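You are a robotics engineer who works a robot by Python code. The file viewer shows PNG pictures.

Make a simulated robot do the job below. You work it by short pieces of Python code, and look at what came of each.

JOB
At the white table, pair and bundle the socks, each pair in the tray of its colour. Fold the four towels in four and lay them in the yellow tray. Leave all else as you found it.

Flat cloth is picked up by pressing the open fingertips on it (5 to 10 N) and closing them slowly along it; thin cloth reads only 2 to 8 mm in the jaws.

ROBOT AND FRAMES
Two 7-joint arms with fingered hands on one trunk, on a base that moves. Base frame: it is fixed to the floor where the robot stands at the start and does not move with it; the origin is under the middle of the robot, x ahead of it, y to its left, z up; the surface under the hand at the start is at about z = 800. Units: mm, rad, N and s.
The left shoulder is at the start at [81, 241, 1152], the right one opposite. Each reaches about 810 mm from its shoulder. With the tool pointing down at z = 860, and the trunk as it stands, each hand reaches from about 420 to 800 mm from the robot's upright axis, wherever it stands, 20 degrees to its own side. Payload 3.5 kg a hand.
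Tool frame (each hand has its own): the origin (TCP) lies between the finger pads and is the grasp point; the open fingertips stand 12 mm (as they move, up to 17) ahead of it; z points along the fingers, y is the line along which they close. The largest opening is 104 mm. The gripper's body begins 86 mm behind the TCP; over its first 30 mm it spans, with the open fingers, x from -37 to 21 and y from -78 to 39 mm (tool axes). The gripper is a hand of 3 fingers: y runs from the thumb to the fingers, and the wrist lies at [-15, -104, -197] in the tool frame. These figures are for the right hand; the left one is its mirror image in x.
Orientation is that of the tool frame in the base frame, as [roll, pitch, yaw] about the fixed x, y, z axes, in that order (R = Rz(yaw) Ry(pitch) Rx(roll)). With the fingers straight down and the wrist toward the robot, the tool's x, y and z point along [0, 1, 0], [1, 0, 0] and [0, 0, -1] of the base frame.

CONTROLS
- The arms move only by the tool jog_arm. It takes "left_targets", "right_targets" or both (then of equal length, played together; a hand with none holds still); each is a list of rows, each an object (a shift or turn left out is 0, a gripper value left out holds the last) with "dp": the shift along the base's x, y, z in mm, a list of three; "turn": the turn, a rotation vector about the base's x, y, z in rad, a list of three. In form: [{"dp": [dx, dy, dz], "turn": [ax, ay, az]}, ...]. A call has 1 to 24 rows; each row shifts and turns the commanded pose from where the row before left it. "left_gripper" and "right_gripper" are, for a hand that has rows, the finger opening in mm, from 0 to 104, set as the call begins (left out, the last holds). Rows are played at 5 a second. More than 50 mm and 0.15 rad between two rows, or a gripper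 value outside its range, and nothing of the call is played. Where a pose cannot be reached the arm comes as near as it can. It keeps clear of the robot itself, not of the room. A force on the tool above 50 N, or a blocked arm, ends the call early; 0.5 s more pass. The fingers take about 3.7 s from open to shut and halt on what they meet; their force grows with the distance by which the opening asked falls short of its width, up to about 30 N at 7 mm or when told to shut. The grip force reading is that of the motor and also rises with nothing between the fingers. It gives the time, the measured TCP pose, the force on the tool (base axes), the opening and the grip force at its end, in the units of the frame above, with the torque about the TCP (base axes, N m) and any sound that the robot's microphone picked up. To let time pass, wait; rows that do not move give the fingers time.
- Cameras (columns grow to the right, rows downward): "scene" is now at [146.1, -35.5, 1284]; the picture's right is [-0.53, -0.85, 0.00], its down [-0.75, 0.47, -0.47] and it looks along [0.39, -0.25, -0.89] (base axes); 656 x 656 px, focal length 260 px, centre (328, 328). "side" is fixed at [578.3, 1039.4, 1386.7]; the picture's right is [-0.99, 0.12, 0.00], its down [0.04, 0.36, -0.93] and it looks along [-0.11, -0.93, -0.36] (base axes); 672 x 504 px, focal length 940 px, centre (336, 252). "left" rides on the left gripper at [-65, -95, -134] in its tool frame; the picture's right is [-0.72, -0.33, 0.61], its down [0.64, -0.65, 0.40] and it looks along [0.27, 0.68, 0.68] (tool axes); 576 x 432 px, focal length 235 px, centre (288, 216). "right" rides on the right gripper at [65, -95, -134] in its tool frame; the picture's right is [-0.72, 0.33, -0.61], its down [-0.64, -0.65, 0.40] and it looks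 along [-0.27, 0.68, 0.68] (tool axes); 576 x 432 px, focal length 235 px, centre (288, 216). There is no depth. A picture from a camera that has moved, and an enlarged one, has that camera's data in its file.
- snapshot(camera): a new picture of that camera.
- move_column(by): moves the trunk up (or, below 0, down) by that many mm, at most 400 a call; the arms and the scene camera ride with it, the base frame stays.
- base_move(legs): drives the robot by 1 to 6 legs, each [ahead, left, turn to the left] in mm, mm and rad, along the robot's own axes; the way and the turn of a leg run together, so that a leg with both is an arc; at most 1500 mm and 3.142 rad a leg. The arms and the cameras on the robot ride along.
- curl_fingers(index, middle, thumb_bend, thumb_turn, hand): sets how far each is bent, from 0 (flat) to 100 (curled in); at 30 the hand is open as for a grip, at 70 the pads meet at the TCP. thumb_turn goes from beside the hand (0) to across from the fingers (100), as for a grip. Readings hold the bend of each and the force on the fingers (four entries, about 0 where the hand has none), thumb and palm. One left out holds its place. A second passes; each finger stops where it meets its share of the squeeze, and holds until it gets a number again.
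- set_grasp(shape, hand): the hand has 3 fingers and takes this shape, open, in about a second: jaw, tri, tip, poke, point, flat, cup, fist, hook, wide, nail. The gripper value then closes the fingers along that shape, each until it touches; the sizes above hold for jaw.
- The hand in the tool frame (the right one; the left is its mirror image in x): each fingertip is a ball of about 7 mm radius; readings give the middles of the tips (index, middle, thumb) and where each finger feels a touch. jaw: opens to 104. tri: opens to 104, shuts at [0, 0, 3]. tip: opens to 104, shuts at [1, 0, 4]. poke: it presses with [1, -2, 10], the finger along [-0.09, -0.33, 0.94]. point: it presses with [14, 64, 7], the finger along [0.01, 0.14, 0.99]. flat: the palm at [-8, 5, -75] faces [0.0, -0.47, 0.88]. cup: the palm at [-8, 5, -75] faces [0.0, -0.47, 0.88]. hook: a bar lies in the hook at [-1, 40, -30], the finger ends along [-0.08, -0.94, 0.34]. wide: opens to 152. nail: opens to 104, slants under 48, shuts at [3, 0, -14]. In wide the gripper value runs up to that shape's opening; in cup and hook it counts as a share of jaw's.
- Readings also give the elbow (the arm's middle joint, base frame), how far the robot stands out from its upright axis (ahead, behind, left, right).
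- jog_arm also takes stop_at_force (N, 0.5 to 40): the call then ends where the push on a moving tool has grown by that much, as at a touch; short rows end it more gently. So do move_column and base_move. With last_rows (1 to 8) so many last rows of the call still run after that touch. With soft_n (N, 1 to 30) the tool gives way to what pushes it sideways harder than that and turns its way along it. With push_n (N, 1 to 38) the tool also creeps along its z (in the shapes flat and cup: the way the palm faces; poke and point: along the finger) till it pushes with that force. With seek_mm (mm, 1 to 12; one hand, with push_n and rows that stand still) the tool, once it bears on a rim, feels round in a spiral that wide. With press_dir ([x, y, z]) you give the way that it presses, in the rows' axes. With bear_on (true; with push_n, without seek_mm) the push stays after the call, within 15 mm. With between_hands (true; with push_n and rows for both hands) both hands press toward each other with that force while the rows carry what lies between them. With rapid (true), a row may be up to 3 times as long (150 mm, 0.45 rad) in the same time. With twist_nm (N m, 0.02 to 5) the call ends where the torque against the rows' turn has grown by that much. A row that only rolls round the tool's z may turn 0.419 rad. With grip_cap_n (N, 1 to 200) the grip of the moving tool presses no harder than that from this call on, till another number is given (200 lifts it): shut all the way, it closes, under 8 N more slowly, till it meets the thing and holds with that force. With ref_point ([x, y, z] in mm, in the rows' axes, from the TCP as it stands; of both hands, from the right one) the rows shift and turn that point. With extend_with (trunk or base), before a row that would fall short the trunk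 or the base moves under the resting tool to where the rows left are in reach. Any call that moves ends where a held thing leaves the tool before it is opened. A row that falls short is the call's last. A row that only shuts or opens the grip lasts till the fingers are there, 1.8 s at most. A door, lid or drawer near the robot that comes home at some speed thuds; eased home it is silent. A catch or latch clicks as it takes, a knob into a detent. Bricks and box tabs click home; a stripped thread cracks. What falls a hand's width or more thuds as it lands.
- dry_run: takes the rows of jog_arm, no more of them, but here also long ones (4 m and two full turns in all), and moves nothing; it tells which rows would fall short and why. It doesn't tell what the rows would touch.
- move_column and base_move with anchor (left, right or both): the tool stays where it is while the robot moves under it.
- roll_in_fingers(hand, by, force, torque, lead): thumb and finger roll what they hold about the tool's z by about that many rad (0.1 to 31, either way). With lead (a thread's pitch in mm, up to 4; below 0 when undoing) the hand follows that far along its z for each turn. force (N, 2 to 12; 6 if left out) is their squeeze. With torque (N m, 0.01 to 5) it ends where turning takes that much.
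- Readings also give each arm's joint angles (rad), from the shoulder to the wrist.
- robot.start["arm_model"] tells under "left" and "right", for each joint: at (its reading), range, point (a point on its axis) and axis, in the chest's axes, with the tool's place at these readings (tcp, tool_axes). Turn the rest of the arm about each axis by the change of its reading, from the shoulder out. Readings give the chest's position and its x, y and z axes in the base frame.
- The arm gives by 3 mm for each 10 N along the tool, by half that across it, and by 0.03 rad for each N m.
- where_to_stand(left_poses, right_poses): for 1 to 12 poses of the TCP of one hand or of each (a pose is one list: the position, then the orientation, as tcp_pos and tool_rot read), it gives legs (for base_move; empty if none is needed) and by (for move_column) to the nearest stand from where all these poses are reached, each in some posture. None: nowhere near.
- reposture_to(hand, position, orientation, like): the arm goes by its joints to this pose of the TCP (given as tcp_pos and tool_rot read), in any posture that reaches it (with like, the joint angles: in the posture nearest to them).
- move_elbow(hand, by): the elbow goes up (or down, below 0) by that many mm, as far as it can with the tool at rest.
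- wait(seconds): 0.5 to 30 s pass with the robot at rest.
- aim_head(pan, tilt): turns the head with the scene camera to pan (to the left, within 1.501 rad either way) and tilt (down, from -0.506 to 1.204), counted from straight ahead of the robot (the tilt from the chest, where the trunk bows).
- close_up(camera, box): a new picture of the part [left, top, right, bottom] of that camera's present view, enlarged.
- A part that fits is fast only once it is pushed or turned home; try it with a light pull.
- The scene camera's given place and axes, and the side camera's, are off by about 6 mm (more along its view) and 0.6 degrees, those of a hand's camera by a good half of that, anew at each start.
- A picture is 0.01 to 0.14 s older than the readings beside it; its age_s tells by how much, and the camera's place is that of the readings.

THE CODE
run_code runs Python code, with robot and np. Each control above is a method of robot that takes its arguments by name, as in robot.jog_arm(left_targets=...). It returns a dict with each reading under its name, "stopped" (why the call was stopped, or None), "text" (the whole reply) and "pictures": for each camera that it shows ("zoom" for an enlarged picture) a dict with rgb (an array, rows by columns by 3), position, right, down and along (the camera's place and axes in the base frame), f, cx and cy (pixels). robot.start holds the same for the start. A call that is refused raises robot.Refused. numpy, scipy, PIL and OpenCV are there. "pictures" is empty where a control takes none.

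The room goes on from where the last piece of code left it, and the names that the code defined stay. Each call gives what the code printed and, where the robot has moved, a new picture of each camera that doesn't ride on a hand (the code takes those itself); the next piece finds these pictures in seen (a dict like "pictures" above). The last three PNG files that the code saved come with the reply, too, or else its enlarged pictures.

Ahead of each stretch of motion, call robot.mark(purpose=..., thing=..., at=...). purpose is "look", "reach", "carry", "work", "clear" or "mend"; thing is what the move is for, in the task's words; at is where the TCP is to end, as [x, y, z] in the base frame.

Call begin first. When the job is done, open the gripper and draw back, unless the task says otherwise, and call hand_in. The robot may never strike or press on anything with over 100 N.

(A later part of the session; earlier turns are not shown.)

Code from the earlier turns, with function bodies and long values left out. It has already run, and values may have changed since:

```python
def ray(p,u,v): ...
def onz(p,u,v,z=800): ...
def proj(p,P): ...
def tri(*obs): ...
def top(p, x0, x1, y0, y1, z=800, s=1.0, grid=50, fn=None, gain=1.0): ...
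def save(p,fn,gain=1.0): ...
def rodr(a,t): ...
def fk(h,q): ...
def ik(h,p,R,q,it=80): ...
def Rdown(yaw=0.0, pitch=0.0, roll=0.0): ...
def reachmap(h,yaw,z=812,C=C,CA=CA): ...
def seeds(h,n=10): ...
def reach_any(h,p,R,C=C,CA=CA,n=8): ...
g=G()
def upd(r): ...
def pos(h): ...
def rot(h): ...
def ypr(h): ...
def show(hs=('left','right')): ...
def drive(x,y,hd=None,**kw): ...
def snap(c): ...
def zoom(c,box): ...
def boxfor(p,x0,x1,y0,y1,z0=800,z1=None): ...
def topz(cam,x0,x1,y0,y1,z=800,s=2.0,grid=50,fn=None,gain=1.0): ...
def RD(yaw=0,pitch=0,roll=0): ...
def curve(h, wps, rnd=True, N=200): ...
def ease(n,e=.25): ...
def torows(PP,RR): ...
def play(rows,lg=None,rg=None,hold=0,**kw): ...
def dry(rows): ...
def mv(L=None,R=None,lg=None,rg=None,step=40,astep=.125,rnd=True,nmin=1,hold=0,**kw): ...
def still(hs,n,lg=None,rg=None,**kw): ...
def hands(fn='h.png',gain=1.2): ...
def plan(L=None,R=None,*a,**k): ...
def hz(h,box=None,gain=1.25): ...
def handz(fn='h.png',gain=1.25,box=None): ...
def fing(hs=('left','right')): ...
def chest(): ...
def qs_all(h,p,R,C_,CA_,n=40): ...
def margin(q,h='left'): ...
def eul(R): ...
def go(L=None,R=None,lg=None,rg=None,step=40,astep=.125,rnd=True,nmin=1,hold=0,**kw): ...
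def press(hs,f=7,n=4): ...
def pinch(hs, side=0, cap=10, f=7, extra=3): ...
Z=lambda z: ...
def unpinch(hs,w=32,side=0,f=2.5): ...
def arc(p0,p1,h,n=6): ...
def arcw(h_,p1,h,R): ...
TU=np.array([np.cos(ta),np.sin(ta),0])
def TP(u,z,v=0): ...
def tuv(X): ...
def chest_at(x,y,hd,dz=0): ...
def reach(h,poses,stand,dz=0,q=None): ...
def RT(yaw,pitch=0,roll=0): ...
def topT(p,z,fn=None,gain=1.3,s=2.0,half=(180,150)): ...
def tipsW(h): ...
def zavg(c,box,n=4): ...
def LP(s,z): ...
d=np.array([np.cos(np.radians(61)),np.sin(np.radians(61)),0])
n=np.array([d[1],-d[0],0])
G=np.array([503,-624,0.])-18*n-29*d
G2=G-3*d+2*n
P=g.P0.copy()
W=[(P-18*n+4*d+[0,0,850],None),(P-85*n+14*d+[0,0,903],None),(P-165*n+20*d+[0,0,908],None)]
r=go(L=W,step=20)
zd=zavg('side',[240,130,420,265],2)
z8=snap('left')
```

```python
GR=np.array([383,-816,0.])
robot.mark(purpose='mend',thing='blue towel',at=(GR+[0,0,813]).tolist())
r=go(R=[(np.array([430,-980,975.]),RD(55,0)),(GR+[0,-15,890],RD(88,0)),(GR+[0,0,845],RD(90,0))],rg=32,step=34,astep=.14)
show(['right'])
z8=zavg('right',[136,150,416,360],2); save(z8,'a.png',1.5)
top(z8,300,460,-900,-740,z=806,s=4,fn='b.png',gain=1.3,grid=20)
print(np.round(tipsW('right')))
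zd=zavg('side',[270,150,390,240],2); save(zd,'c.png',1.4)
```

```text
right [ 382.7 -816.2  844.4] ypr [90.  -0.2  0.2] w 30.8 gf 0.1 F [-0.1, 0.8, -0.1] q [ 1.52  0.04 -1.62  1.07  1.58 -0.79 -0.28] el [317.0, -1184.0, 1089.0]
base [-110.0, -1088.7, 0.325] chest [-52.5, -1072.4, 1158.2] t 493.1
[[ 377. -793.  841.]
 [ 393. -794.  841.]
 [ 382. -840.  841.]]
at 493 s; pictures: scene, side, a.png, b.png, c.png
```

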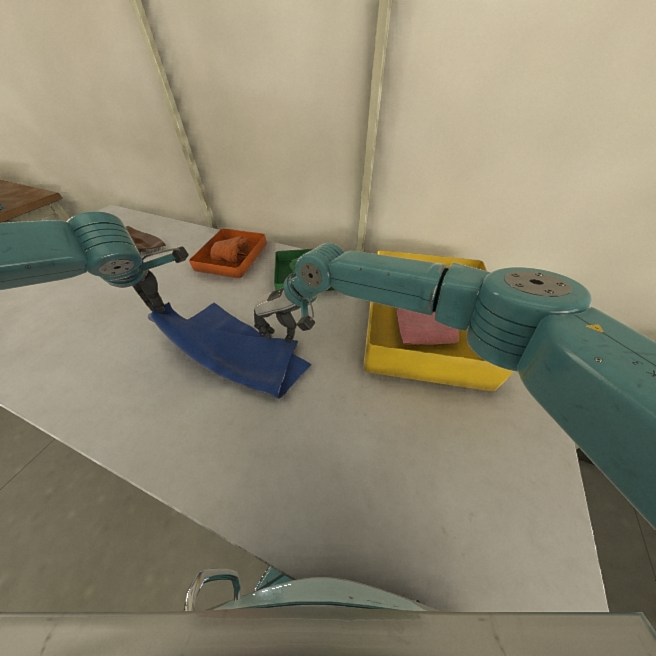

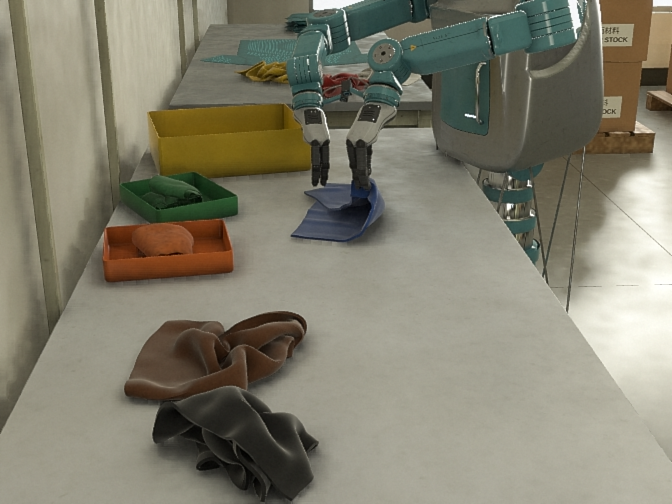

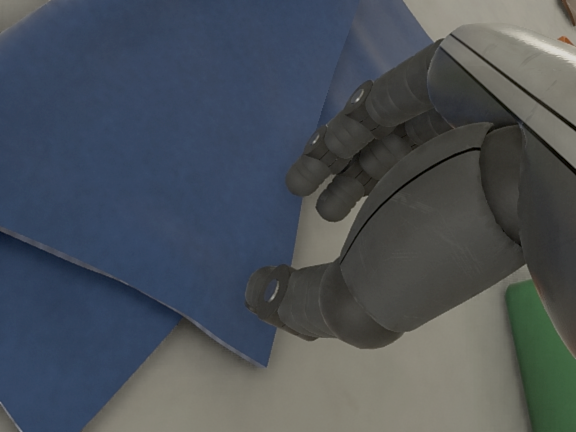

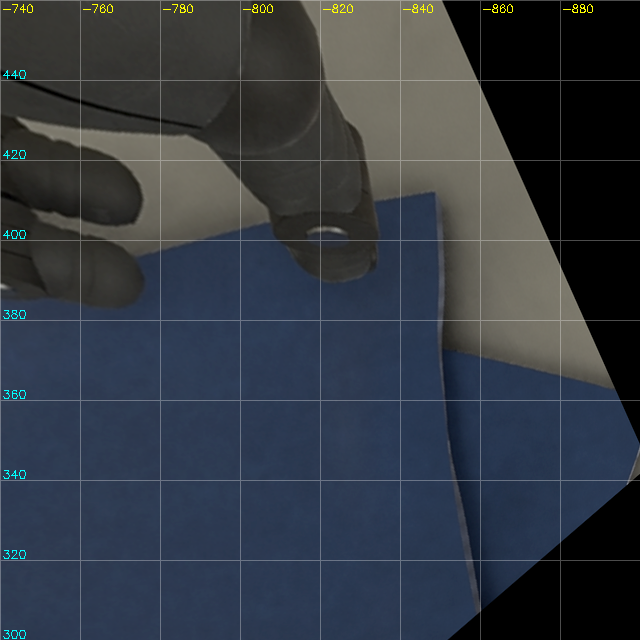

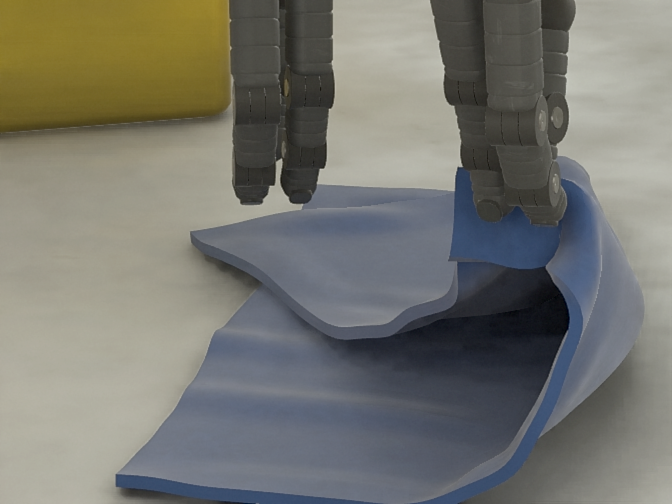

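```python
r=go(R=[(np.array([389,-821,817.]),RD(95,0))],step=12)
press(['right'],6); pinch(['right'],side=1,cap=9,f=6); fing(['right']); show(['right'])
d=np.array([np.cos(np.radians(72.5)),np.sin(np.radians(72.5)),0]); n=np.array([d[1],-d[0],0])
A=np.array([458,-569,0.]); B=np.array([357,-903,0.])
def rel(p,o): return np.round([(p-o)@d,(p-o)@n,p[2]])
print(rel(pos('left'),A),rel(pos('right'),B),np.linalg.norm(pos('left')-pos('right')))
tL=A-44*d-125*n+[0,0,912]; tR=B+52*d-125*n+[0,0,912]
robot.mark(purpose='mend',thing='blue towel',at=tR.tolist())
r=go(L=[(tL,RD(70,0))],R=[(pos('right')-15*n-8*d+[0,0,45],None),(B+62*d-60*n+[0,0,900],RD(82,0)),(tR,RD(75,0))],step=20)
fing(); q=topz('scene',180,560,-960,-470,z=805,s=1.8,fn='a.png',gain=1.6)
zd=zavg('side',[240,130,420,265],2); save(zd,'c.png',1.4); hands('b.png',1.4)
```

```text
right gap 15.1 [[7.5, 3.0, 3.9], [-11.0, 3.2, 5.0], [0.3, -12.0, 4.0]] bend [69.0, 70.0, 70.0, 100.0] ff [0.1, 0.0, 0.0, 0.0, 0.0, 0.0] gf 8.7 w 0.0
right [ 388.2 -806.4  816.7] ypr [94.8  0.2 -0.2] w 0.0 gf 8.7 F [0.7, 0.5, 5.4] q [ 1.44 -0.05 -1.56  0.86  1.65 -0.82 -0.55] el [300.0, -1161.0, 1068.0]
base [-110.0, -1088.7, 0.325] chest [-52.8, -1072.7, 1158.2] t 497.6
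[ -28. -122.  905.] [102.   1. 817.] 268.4829044836933
left gap 14.5 [[-3.7, 2.8, 4.1], [11.2, 1.8, 5.4], [0.9, -12.2, 4.1]] bend [69.0, 71.0, 70.0, 100.0] ff [0.1, 0.1, 0.1, 0.0, 0.0, 0.2] gf 9.3 w 0.0
right gap 15.0 [[7.5, 3.0, 3.9], [-9.8, 4.2, 4.0], [-0.8, -11.4, 4.3]] bend [69.0, 70.0, 70.0, 100.0] ff [0.0, 0.0, 0.1, 0.1, 0.1, 0.0] gf 9.2 w 0.0
at 501 s; pictures: scene, side, a.png, c.png, b.png
```

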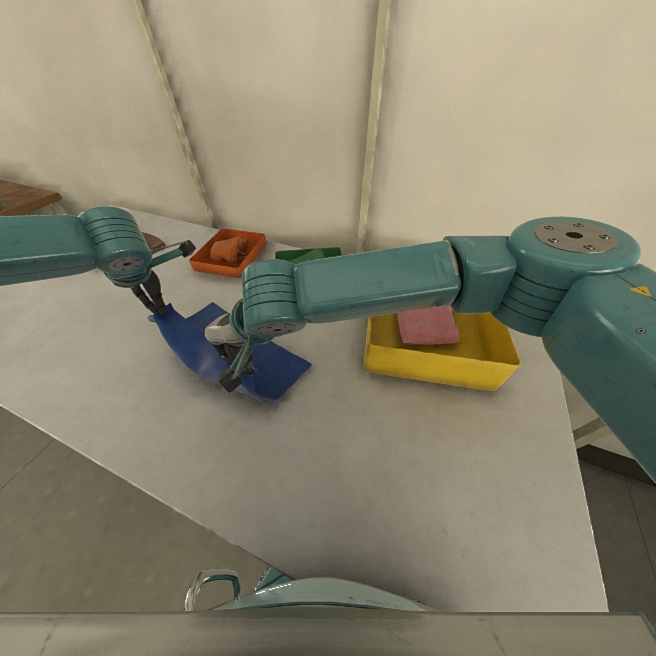

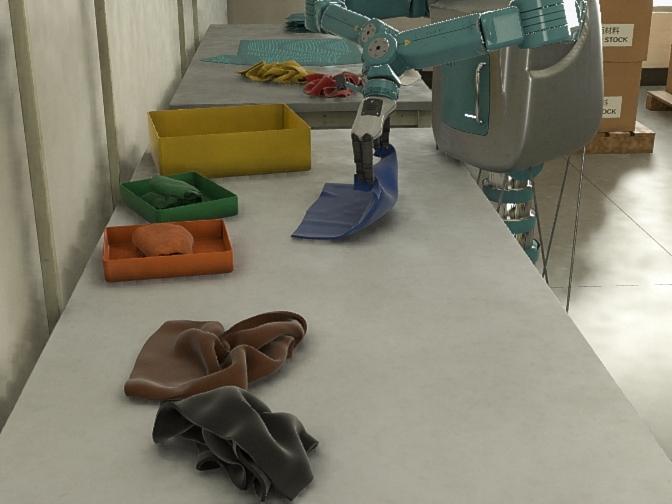

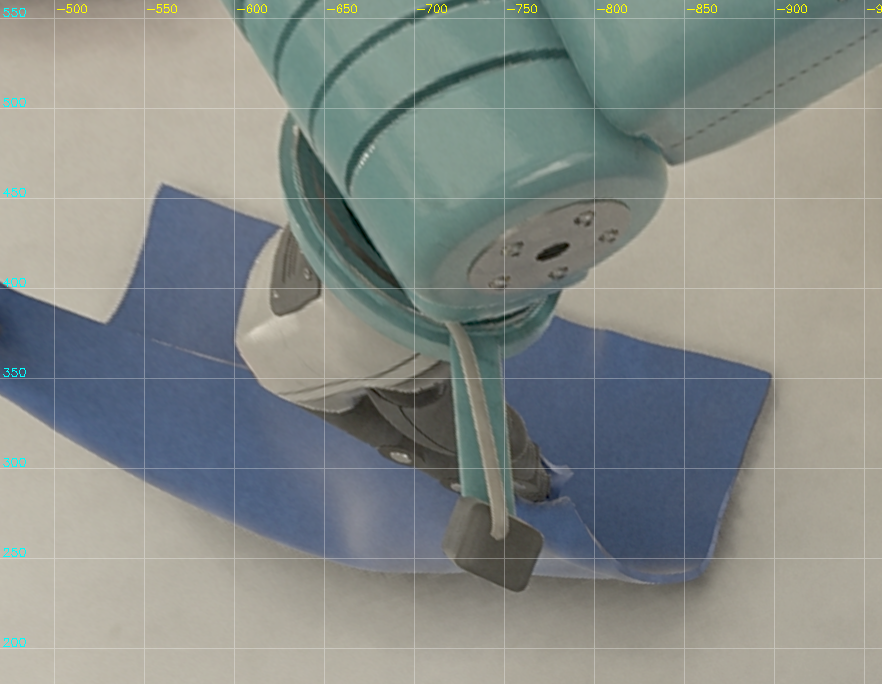

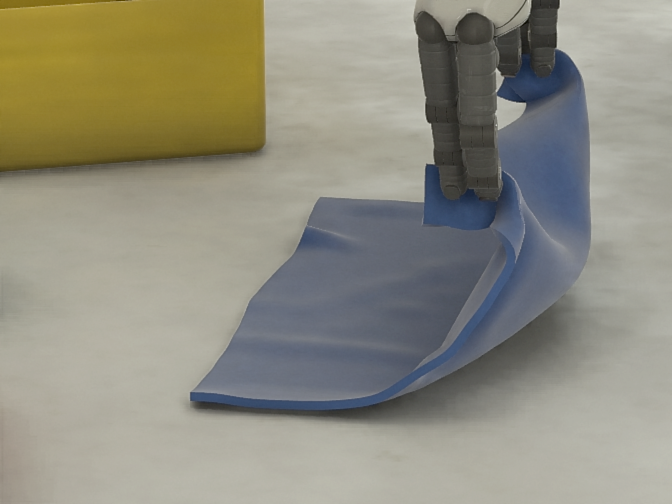

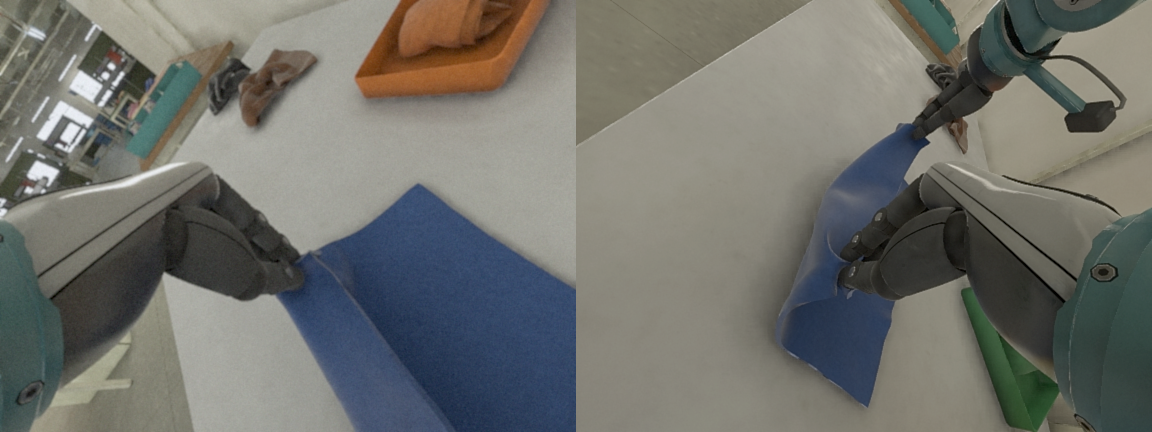

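```python
A=np.array([458,-566,0.]); B=onz(g.hr,867-576,407,804); print(B); B[2]=0
d=(A-B)/np.linalg.norm(A-B); n=np.array([d[1],-d[0],0]); yw=np.degrees(np.arctan2(d[1],d[0]))
arcp=[(-88,906),(-48,878),(-23,842),(-17,820)]
WL=[(A-46*d+a*n+[0,0,z],RD(yw,0)) for a,z in arcp]; WR=[(B+45*d+(a-3)*n+[0,0,z],RD(yw,0)) for a,z in arcp]
robot.mark(purpose='mend',thing='blue towel',at=WL[-1][0].tolist())
r=go(L=WL,R=WR,step=18); print(r['stopped']); show()
zd=zavg('side',[240,130,420,265],2); save(zd,'c.png',1.4); handz('b.png',1.5,[170,140,450,350])
```

```text
[ 360.97906342 -903.69321113  804.        ]
None
left [ 428.8 -606.   820.7] ypr [74.4  0.2 -0.1] w 0.0 gf 8.7 F [0.1, 0.6, 2.3] q [ 1.66  0.41 -1.95  1.03  1.03 -1.27  1.83] el [130.0, -657.0, 1120.0]
right [ 354.5 -855.3  821.5] ypr [74.  -0.  -0.1] w 0.0 gf 9.1 F [-0.9, 1.0, 3.4] q [ 1.55  0.19 -1.77  1.48  1.09 -0.73  0.53] el [332.0, -1229.0, 1093.0]
base [-110.0, -1088.7, 0.325] chest [-53.0, -1072.7, 1158.1] t 503.3
at 503 s; pictures: scene, side, c.png, b.png
```

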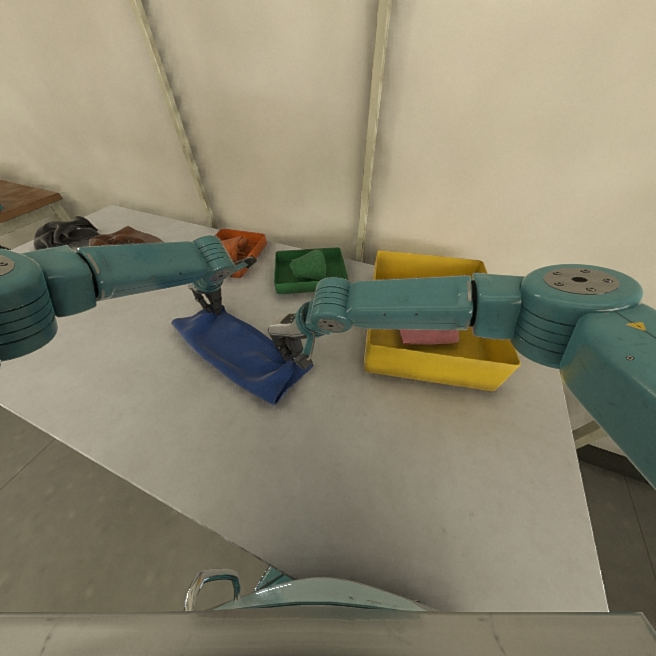

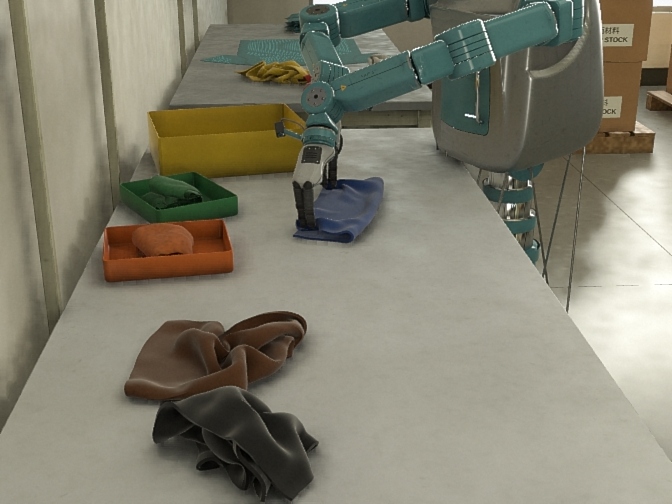

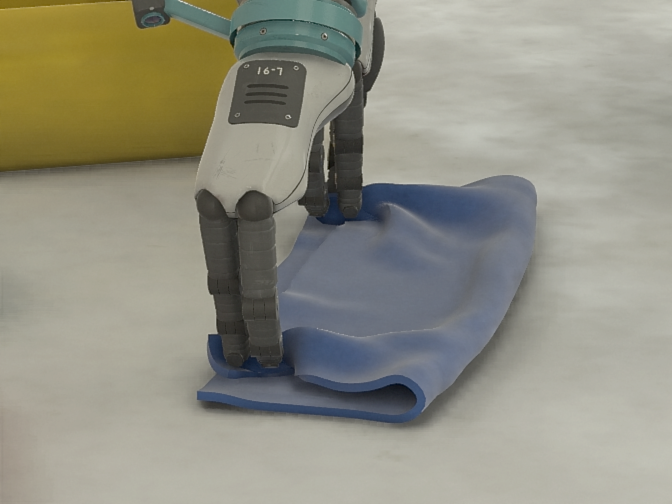

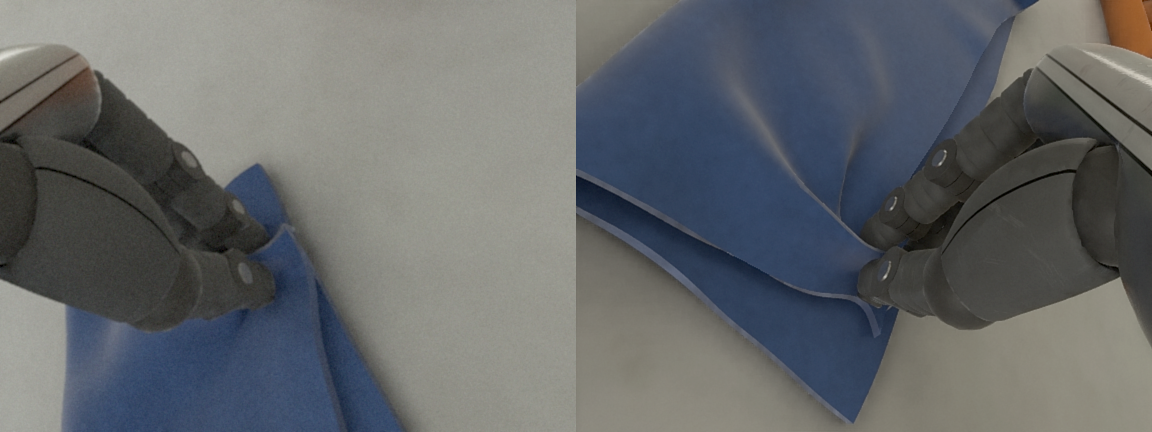

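```python
unpinch(['left','right'],w=32,side={'left':-1,'right':1},f=2.5)
M=(A+B)/2-66*n
robot.mark(purpose='mend',thing='blue towel',at=(M+[0,0,880]).tolist())
pl,pr_=pos('left'),pos('right')
r=go(L=[(pl+[0,0,35],None),(np.array([300,-500,960.]),RD(55,0))],R=[(pr_+[0,0,35],None),(M-30*d+[0,0,890],RD(yw,0))],rg=52,step=25)
q=topz('scene',180,560,-960,-470,z=807,s=1.8,fn='a.png',gain=1.6)
zd=zavg('side',[240,130,420,265],2); save(zd,'c.png',1.4); hands('b.png',1.4)
```

```text
at 508 s; pictures: scene, side, a.png, c.png, b.png
```

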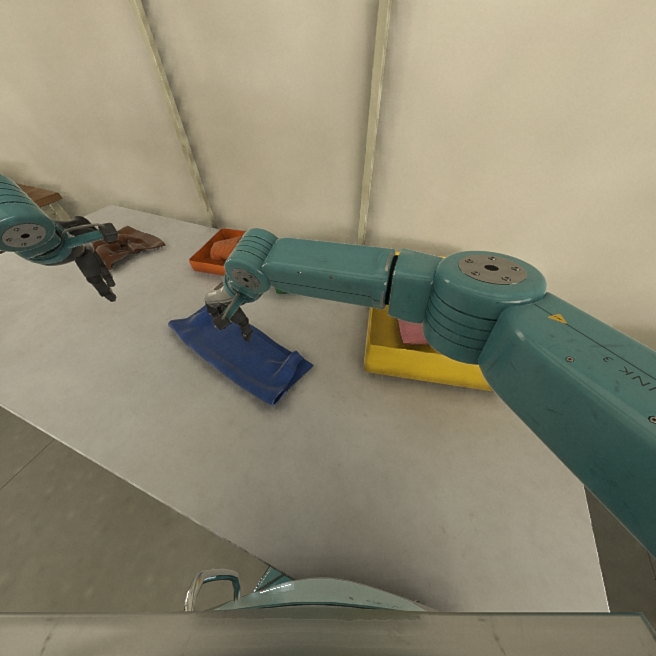

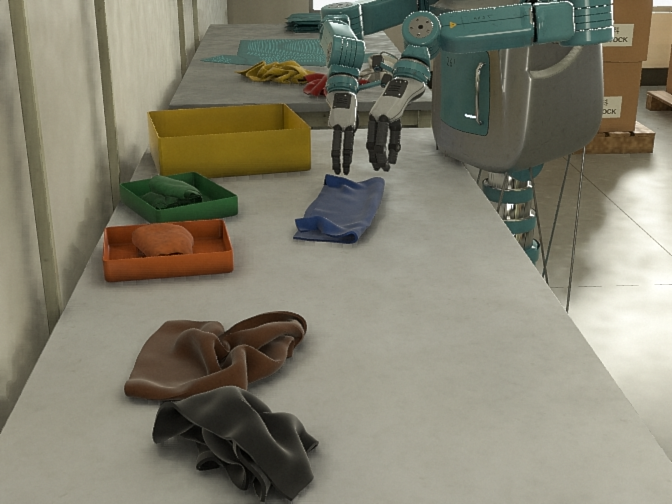

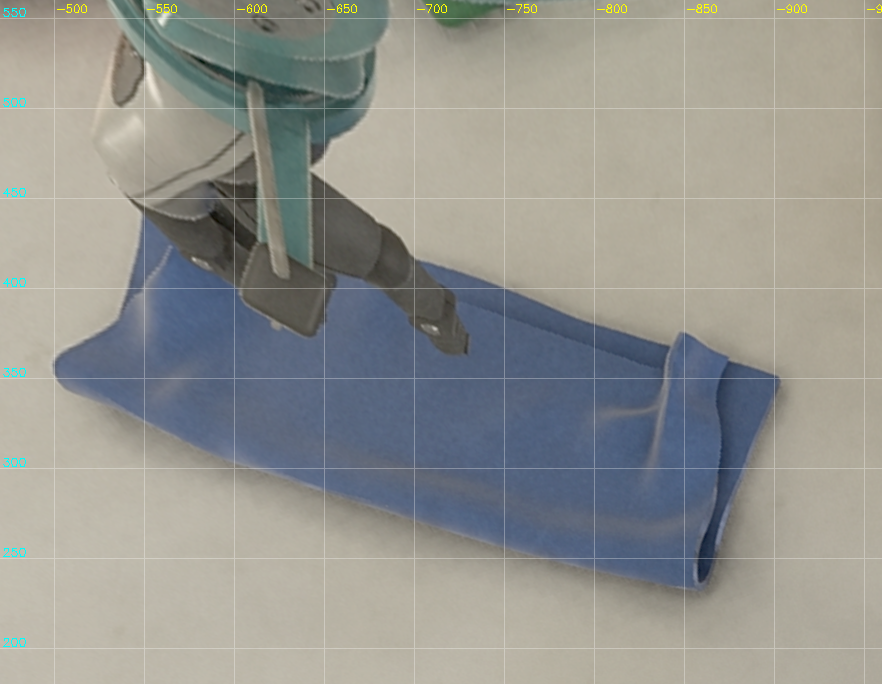

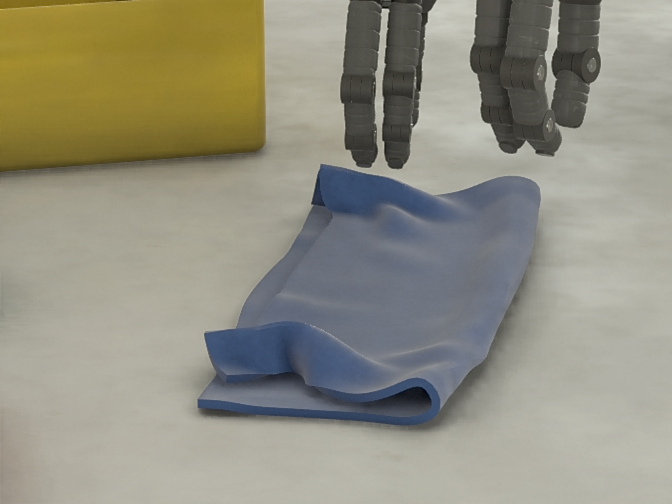

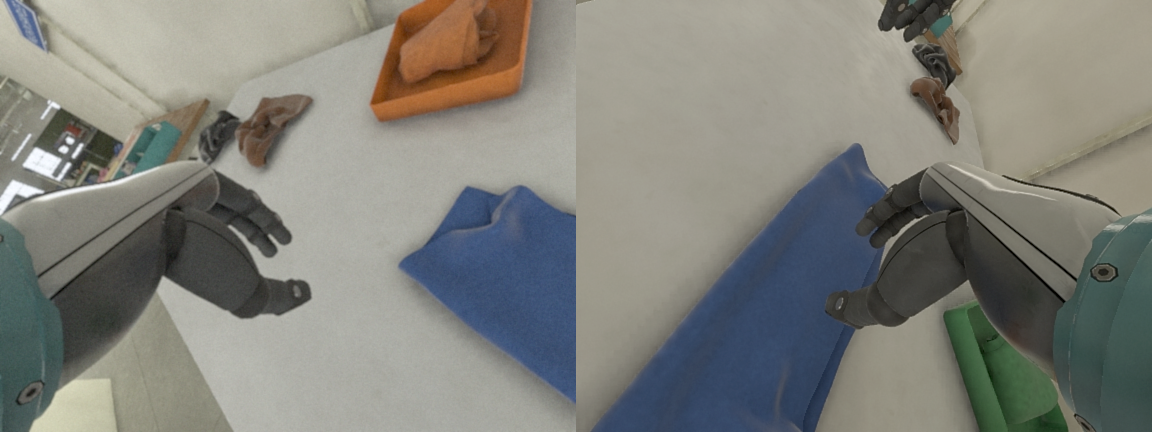

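```python
M=np.array([347,-717,0.])
robot.mark(purpose='mend',thing='blue towel',at=(M+[0,0,817]).tolist())
r=go(R=[(M+[0,0,850],RD(73,0)),(M+[0,0,821],None)],step=20)
press(['right'],7); pinch(['right'],side=0,cap=10,f=7); fing(['right']); show(['right'])
t=np.array([385,-790,1100.])
robot.mark(purpose='carry',thing='blue towel',at=t.tolist())
r=go(R=[(M+[0,0,900],None),(M+[5,-10,1020],RD(68,4)),(t,RD(55,10))],step=28); print(r['stopped']); fing(['right'])
zd=zavg('side',[230,0,470,180],1); save(zd,'c.png',1.4); z8=snap('right'); save(z8,'b.png',1.4)
zs=zavg('scene',[130,130,350,350],1); save(zs,'a.png',1.6)
```

```text
right gap 20.2 [[5.0, 1.4, 3.5], [-10.4, 3.0, 3.6], [-2.2, -18.0, 3.8]] bend [70.0, 71.0, 65.0, 100.0] ff [0.0, 0.0, 0.0, 0.1, 0.1, 0.0] gf 9.7 w 0.2
right [ 346.  -715.8  817.6] ypr [73.1  0.1  0. ] w 0.2 gf 9.7 F [-0.1, 0.3, 7.3] q [ 1.43 -0.39 -1.59  0.59  1.27 -0.74  0.08] el [239.0, -1077.9, 1071.0]
base [-110.0, -1088.7, 0.325] chest [-52.7, -1072.7, 1157.4] t 515.7
None
right gap 20.0 [[4.5, 0.6, 3.1], [-11.5, 3.1, 4.7], [-2.8, -18.1, 3.9]] bend [70.0, 71.0, 64.0, 100.0] ff [0.0, 0.1, 0.1, 0.1, 0.0, 0.1] gf 9.4 w 0.0
at 520 s; pictures: scene, side, c.png, b.png, a.png
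```

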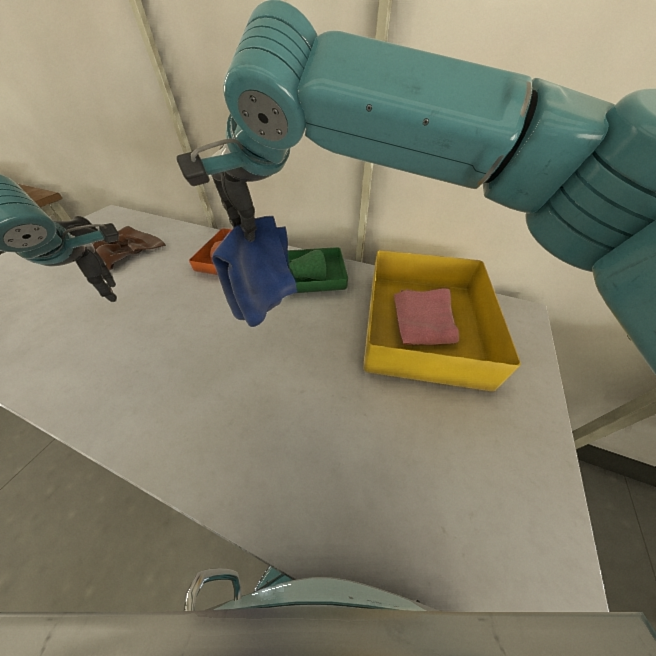

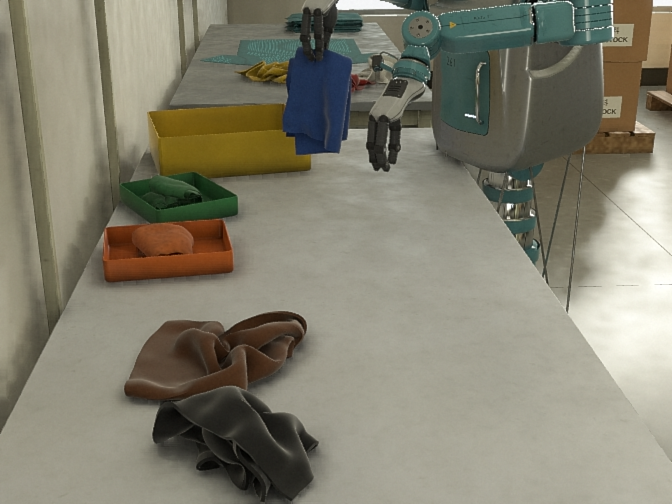

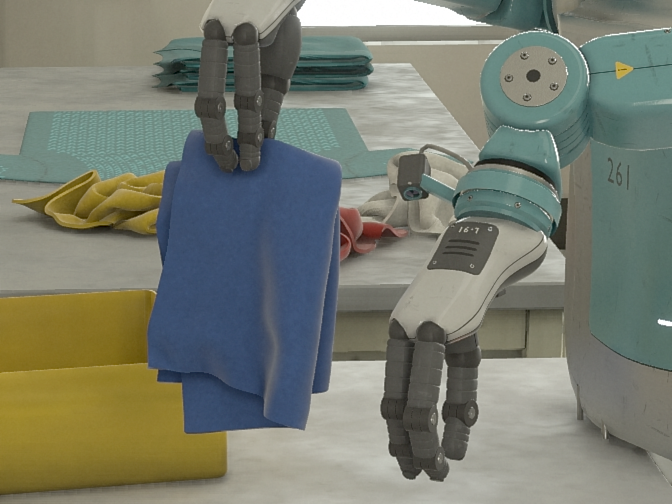

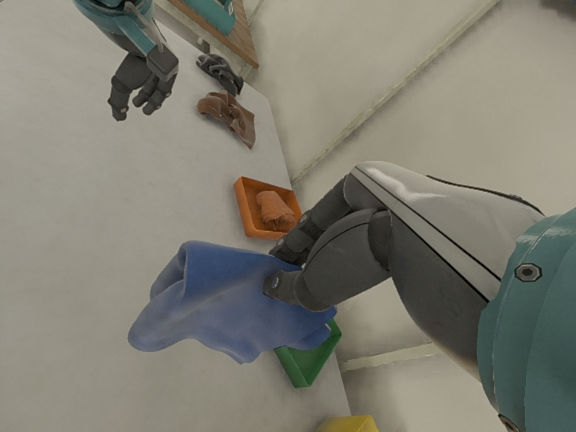

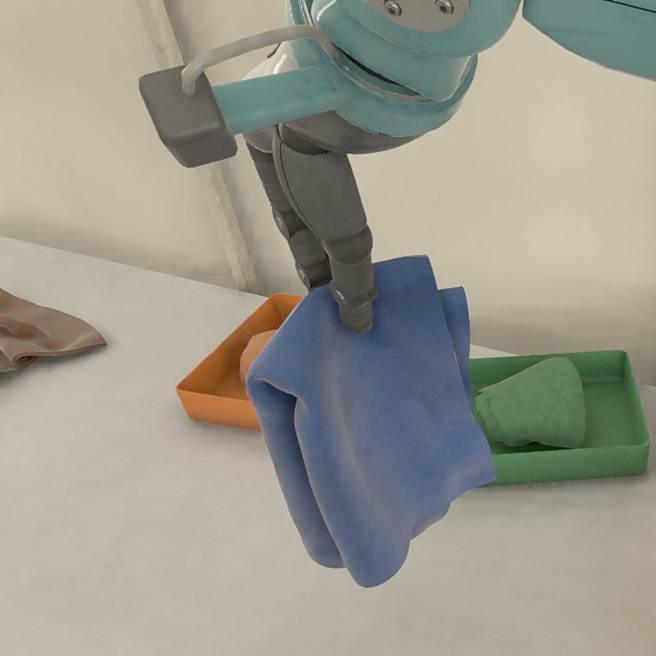

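```python
t=TP(118,1040,8)
robot.mark(purpose='carry',thing='blue towel',at=t.tolist())
r=go(R=[(np.array([520,-980,1115.]),RD(30,14)),(TP(95,1095,15),RT(9,18)),(t,RT(8,18))],step=34); print(r['stopped']); show(['right']); fing(['right'])
zd=zavg('side',[100,10,300,160],1); save(zd,'c.png',1.4); z8=snap('right'); save(z8,'b.png',1.4)
zs=zavg('scene',[360,190,510,340],1); save(zs,'a.png',1.6)
```

```text
None
right [  687.1 -1107.8  1039. ] ypr [ 8.  18.  -0.3] w 0.0 gf 9.7 F [-0.5, 1.2, -0.7] q [ 1.85  0.6  -1.62  1.2   0.88 -0.99  1.01] el [340.0, -1349.0, 1180.0]
base [-110.0, -1088.7, 0.325] chest [-52.1, -1072.3, 1156.7] t 525.2
right gap 19.6 [[4.8, -0.5, 2.9], [-10.4, 5.1, 4.6], [-6.8, -17.3, 2.7]] bend [71.0, 70.0, 64.0, 100.0] ff [0.0, 0.0, 0.0, 0.0, 0.0, 0.1] gf 9.7 w 0.0
at 526 s; pictures: scene, side, c.png, b.png, a.png
```

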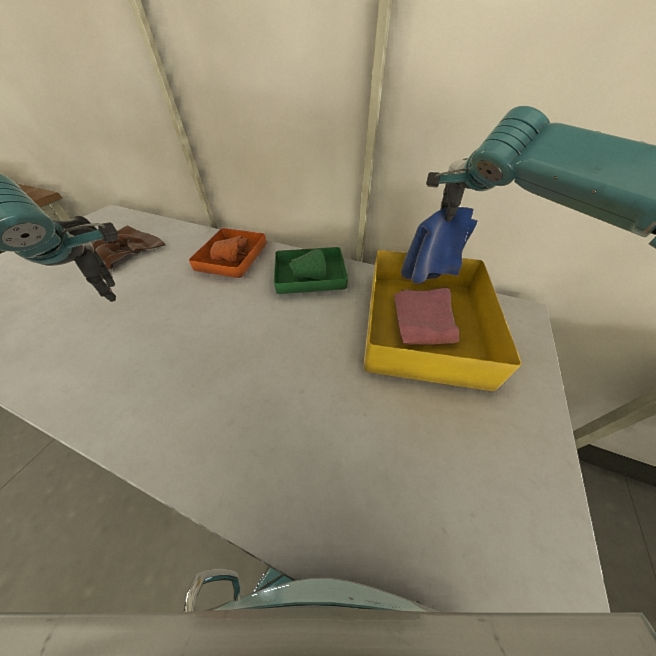

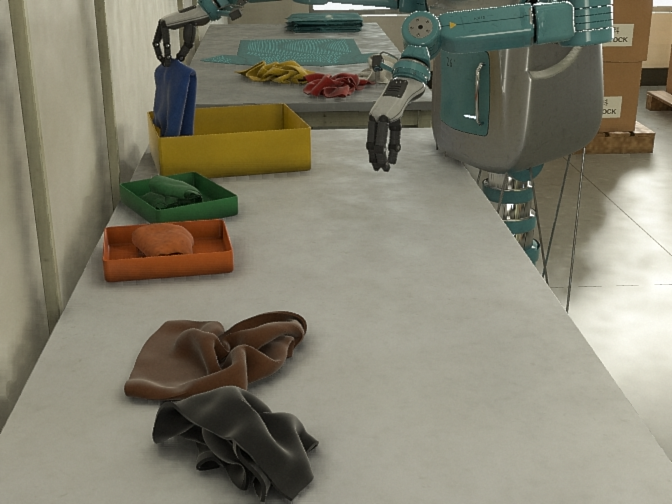

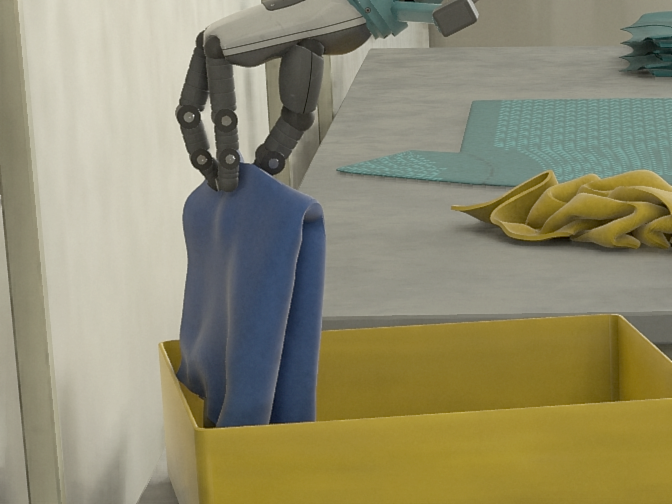

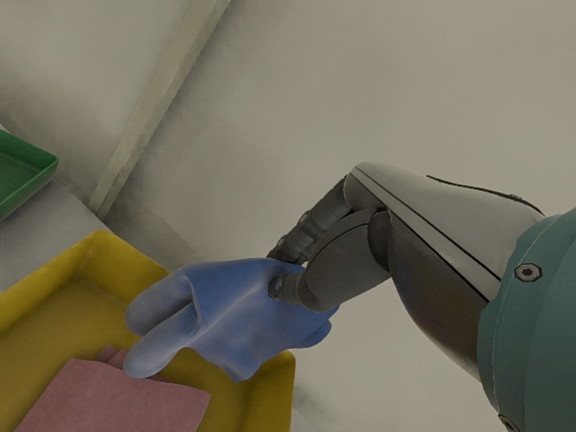

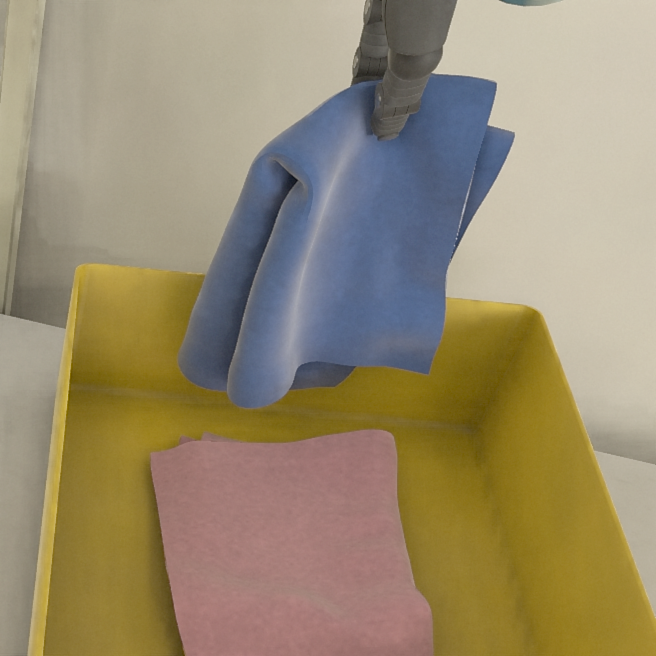

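```python
for nm,a,b in [('nearLbottom',(133,374),(255,407)),('nearR',(240,380),(430,373)),('topRouter',(338,308),(496,83)),('topRinner',(331,325),(514,133)),('topL',(190,277),(272,157))]:
    X,e=tri((z8,*a),(zs,*b)); print(nm,tuv(X),e)
for nm,a,b in [('nearLbottom',(310,205),(272,157))]:
    X,e=tri((zd,*a),(zs,*b)); print(nm,tuv(X),e)
topT(zs,822,'c.png',1.5,s=2)
```

```text
nearLbottom [ 84.  27. 861.] [3.5, 3.5]
nearR [115. -74. 879.] [3.7, 3.7]
topRouter [  95.  -33. 1058.] [0.6, 0.6]
topRinner [ 107.  -55. 1031.] [0.8, 0.8]
topL [  80.   59. 1020.] [4.0, 4.0]
nearLbottom [  81.   63. 1019.] [0.7, 0.7]
at 526 s; pictures: c.png
```

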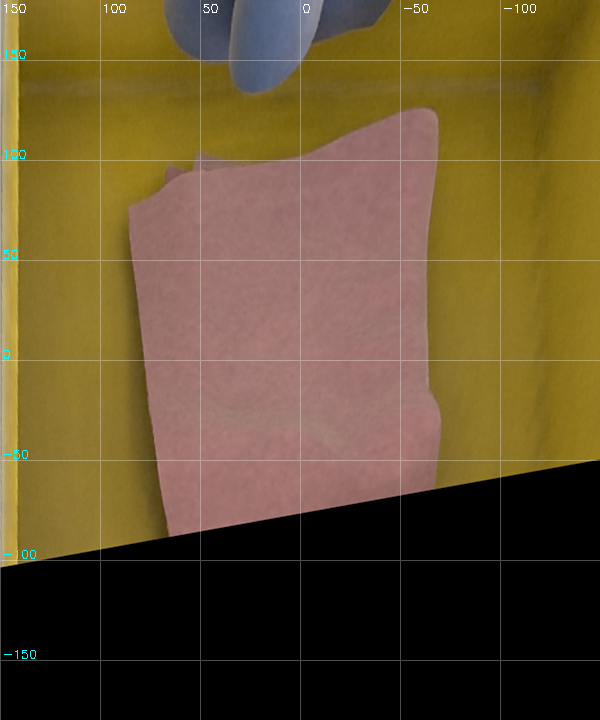

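```python
W=[(TP(124,1015,20),RT(-7,18)),(TP(112,998,20),None),(TP(68,975,17),None),(TP(8,925,13),None),(TP(-38,880,10),None),(TP(-58,856,9),RT(-4,20))]
robot.mark(purpose='carry',thing='blue towel',at=W[-1][0].tolist())
r=go(R=W,step=16); print(r['stopped']); show(['right']); fing(['right'])
z8=zavg('right',[60,100,380,340],2); save(z8,'b.png',1.8)
zs=zavg('scene',[365,255,495,385],2); save(zs,'a.png',1.6)
```

```text
None
right [  512.  -1132.8   857.1] ypr [-3.3 19.6  4.4] w 0.0 gf 10.2 F [0.6, 0.9, 0.2] q [ 1.51  0.81 -1.81  1.98  0.24 -1.4   1.91] el [315.0, -1413.0, 1097.0]
base [-110.0, -1088.7, 0.325] chest [-52.5, -1072.4, 1158.1] t 531.1
right gap 18.9 [[4.8, -0.5, 2.9], [-10.4, 5.1, 4.6], [-8.1, -16.6, 2.9]] bend [71.0, 70.0, 65.0, 100.0] ff [0.1, 0.0, 0.0, 0.0, 0.0, 0.0] gf 10.2 w 0.0
at 531 s; pictures: scene, side, b.png, a.png
```

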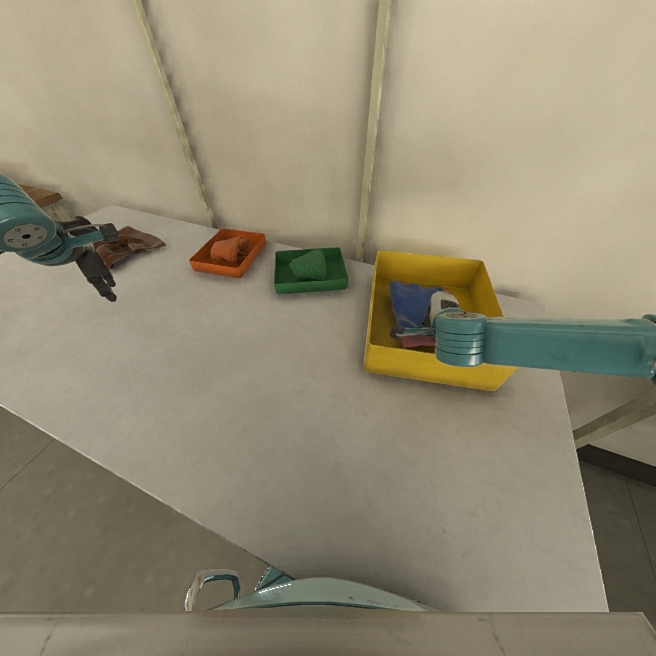

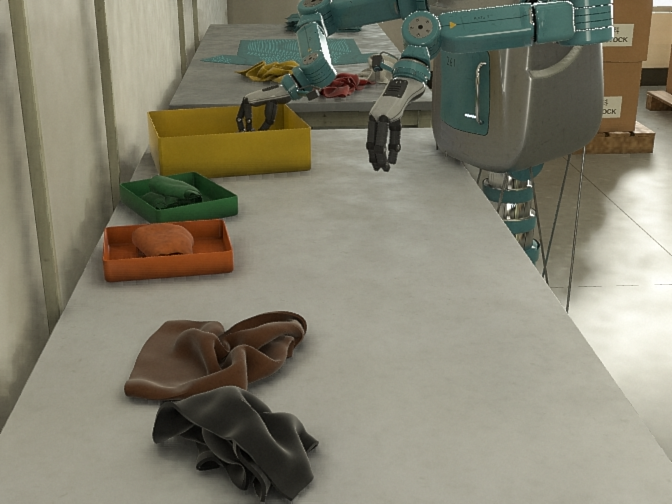

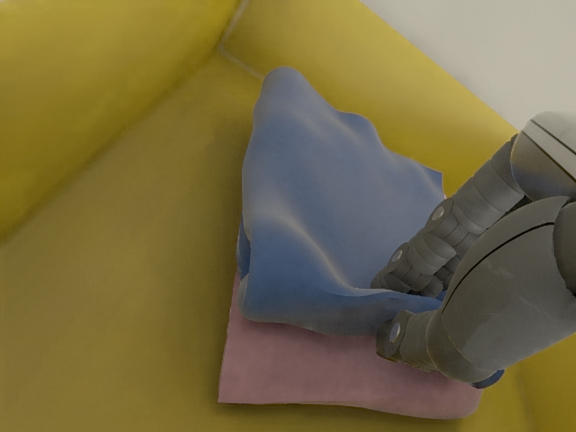

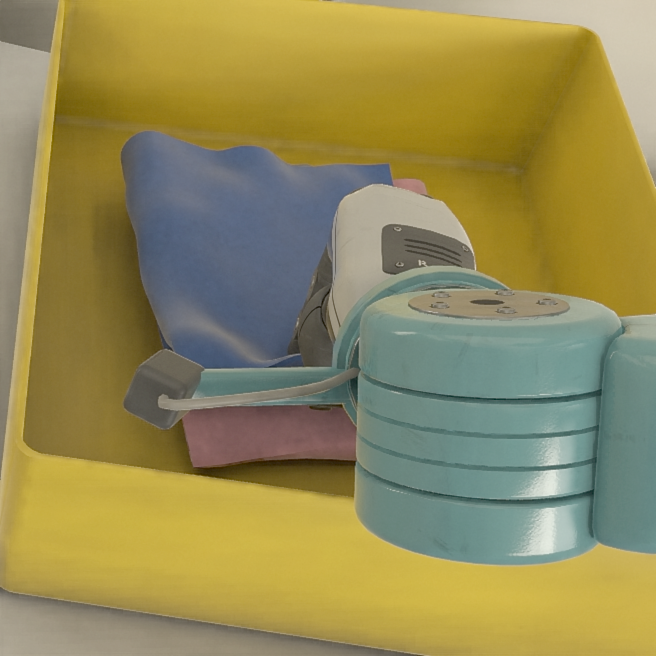

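```python
robot.mark(purpose='clear',thing='blue towel',at=TP(-70,960,-60).tolist())
r=play({'right':[{'dp':(-TU*2.9+[0,0,0.3]).tolist()}]*8},rg=44)
p0=pos('right')
r=go(R=[(p0+[0,0,40]-TU*4,RT(-4,14)),(TP(-75,965,-70),RT(-4,8))],step=22)
z8=zavg('right',[20,140,340,380],3); save(z8,'b.png',1.8)
zs=zavg('scene',[375,265,485,375],3); save(zs,'a.png',1.6)
topT(zs,838,'c.png',1.6,s=2.5)
```

```text
at 536 s; pictures: scene, side, b.png, a.png, c.png
```

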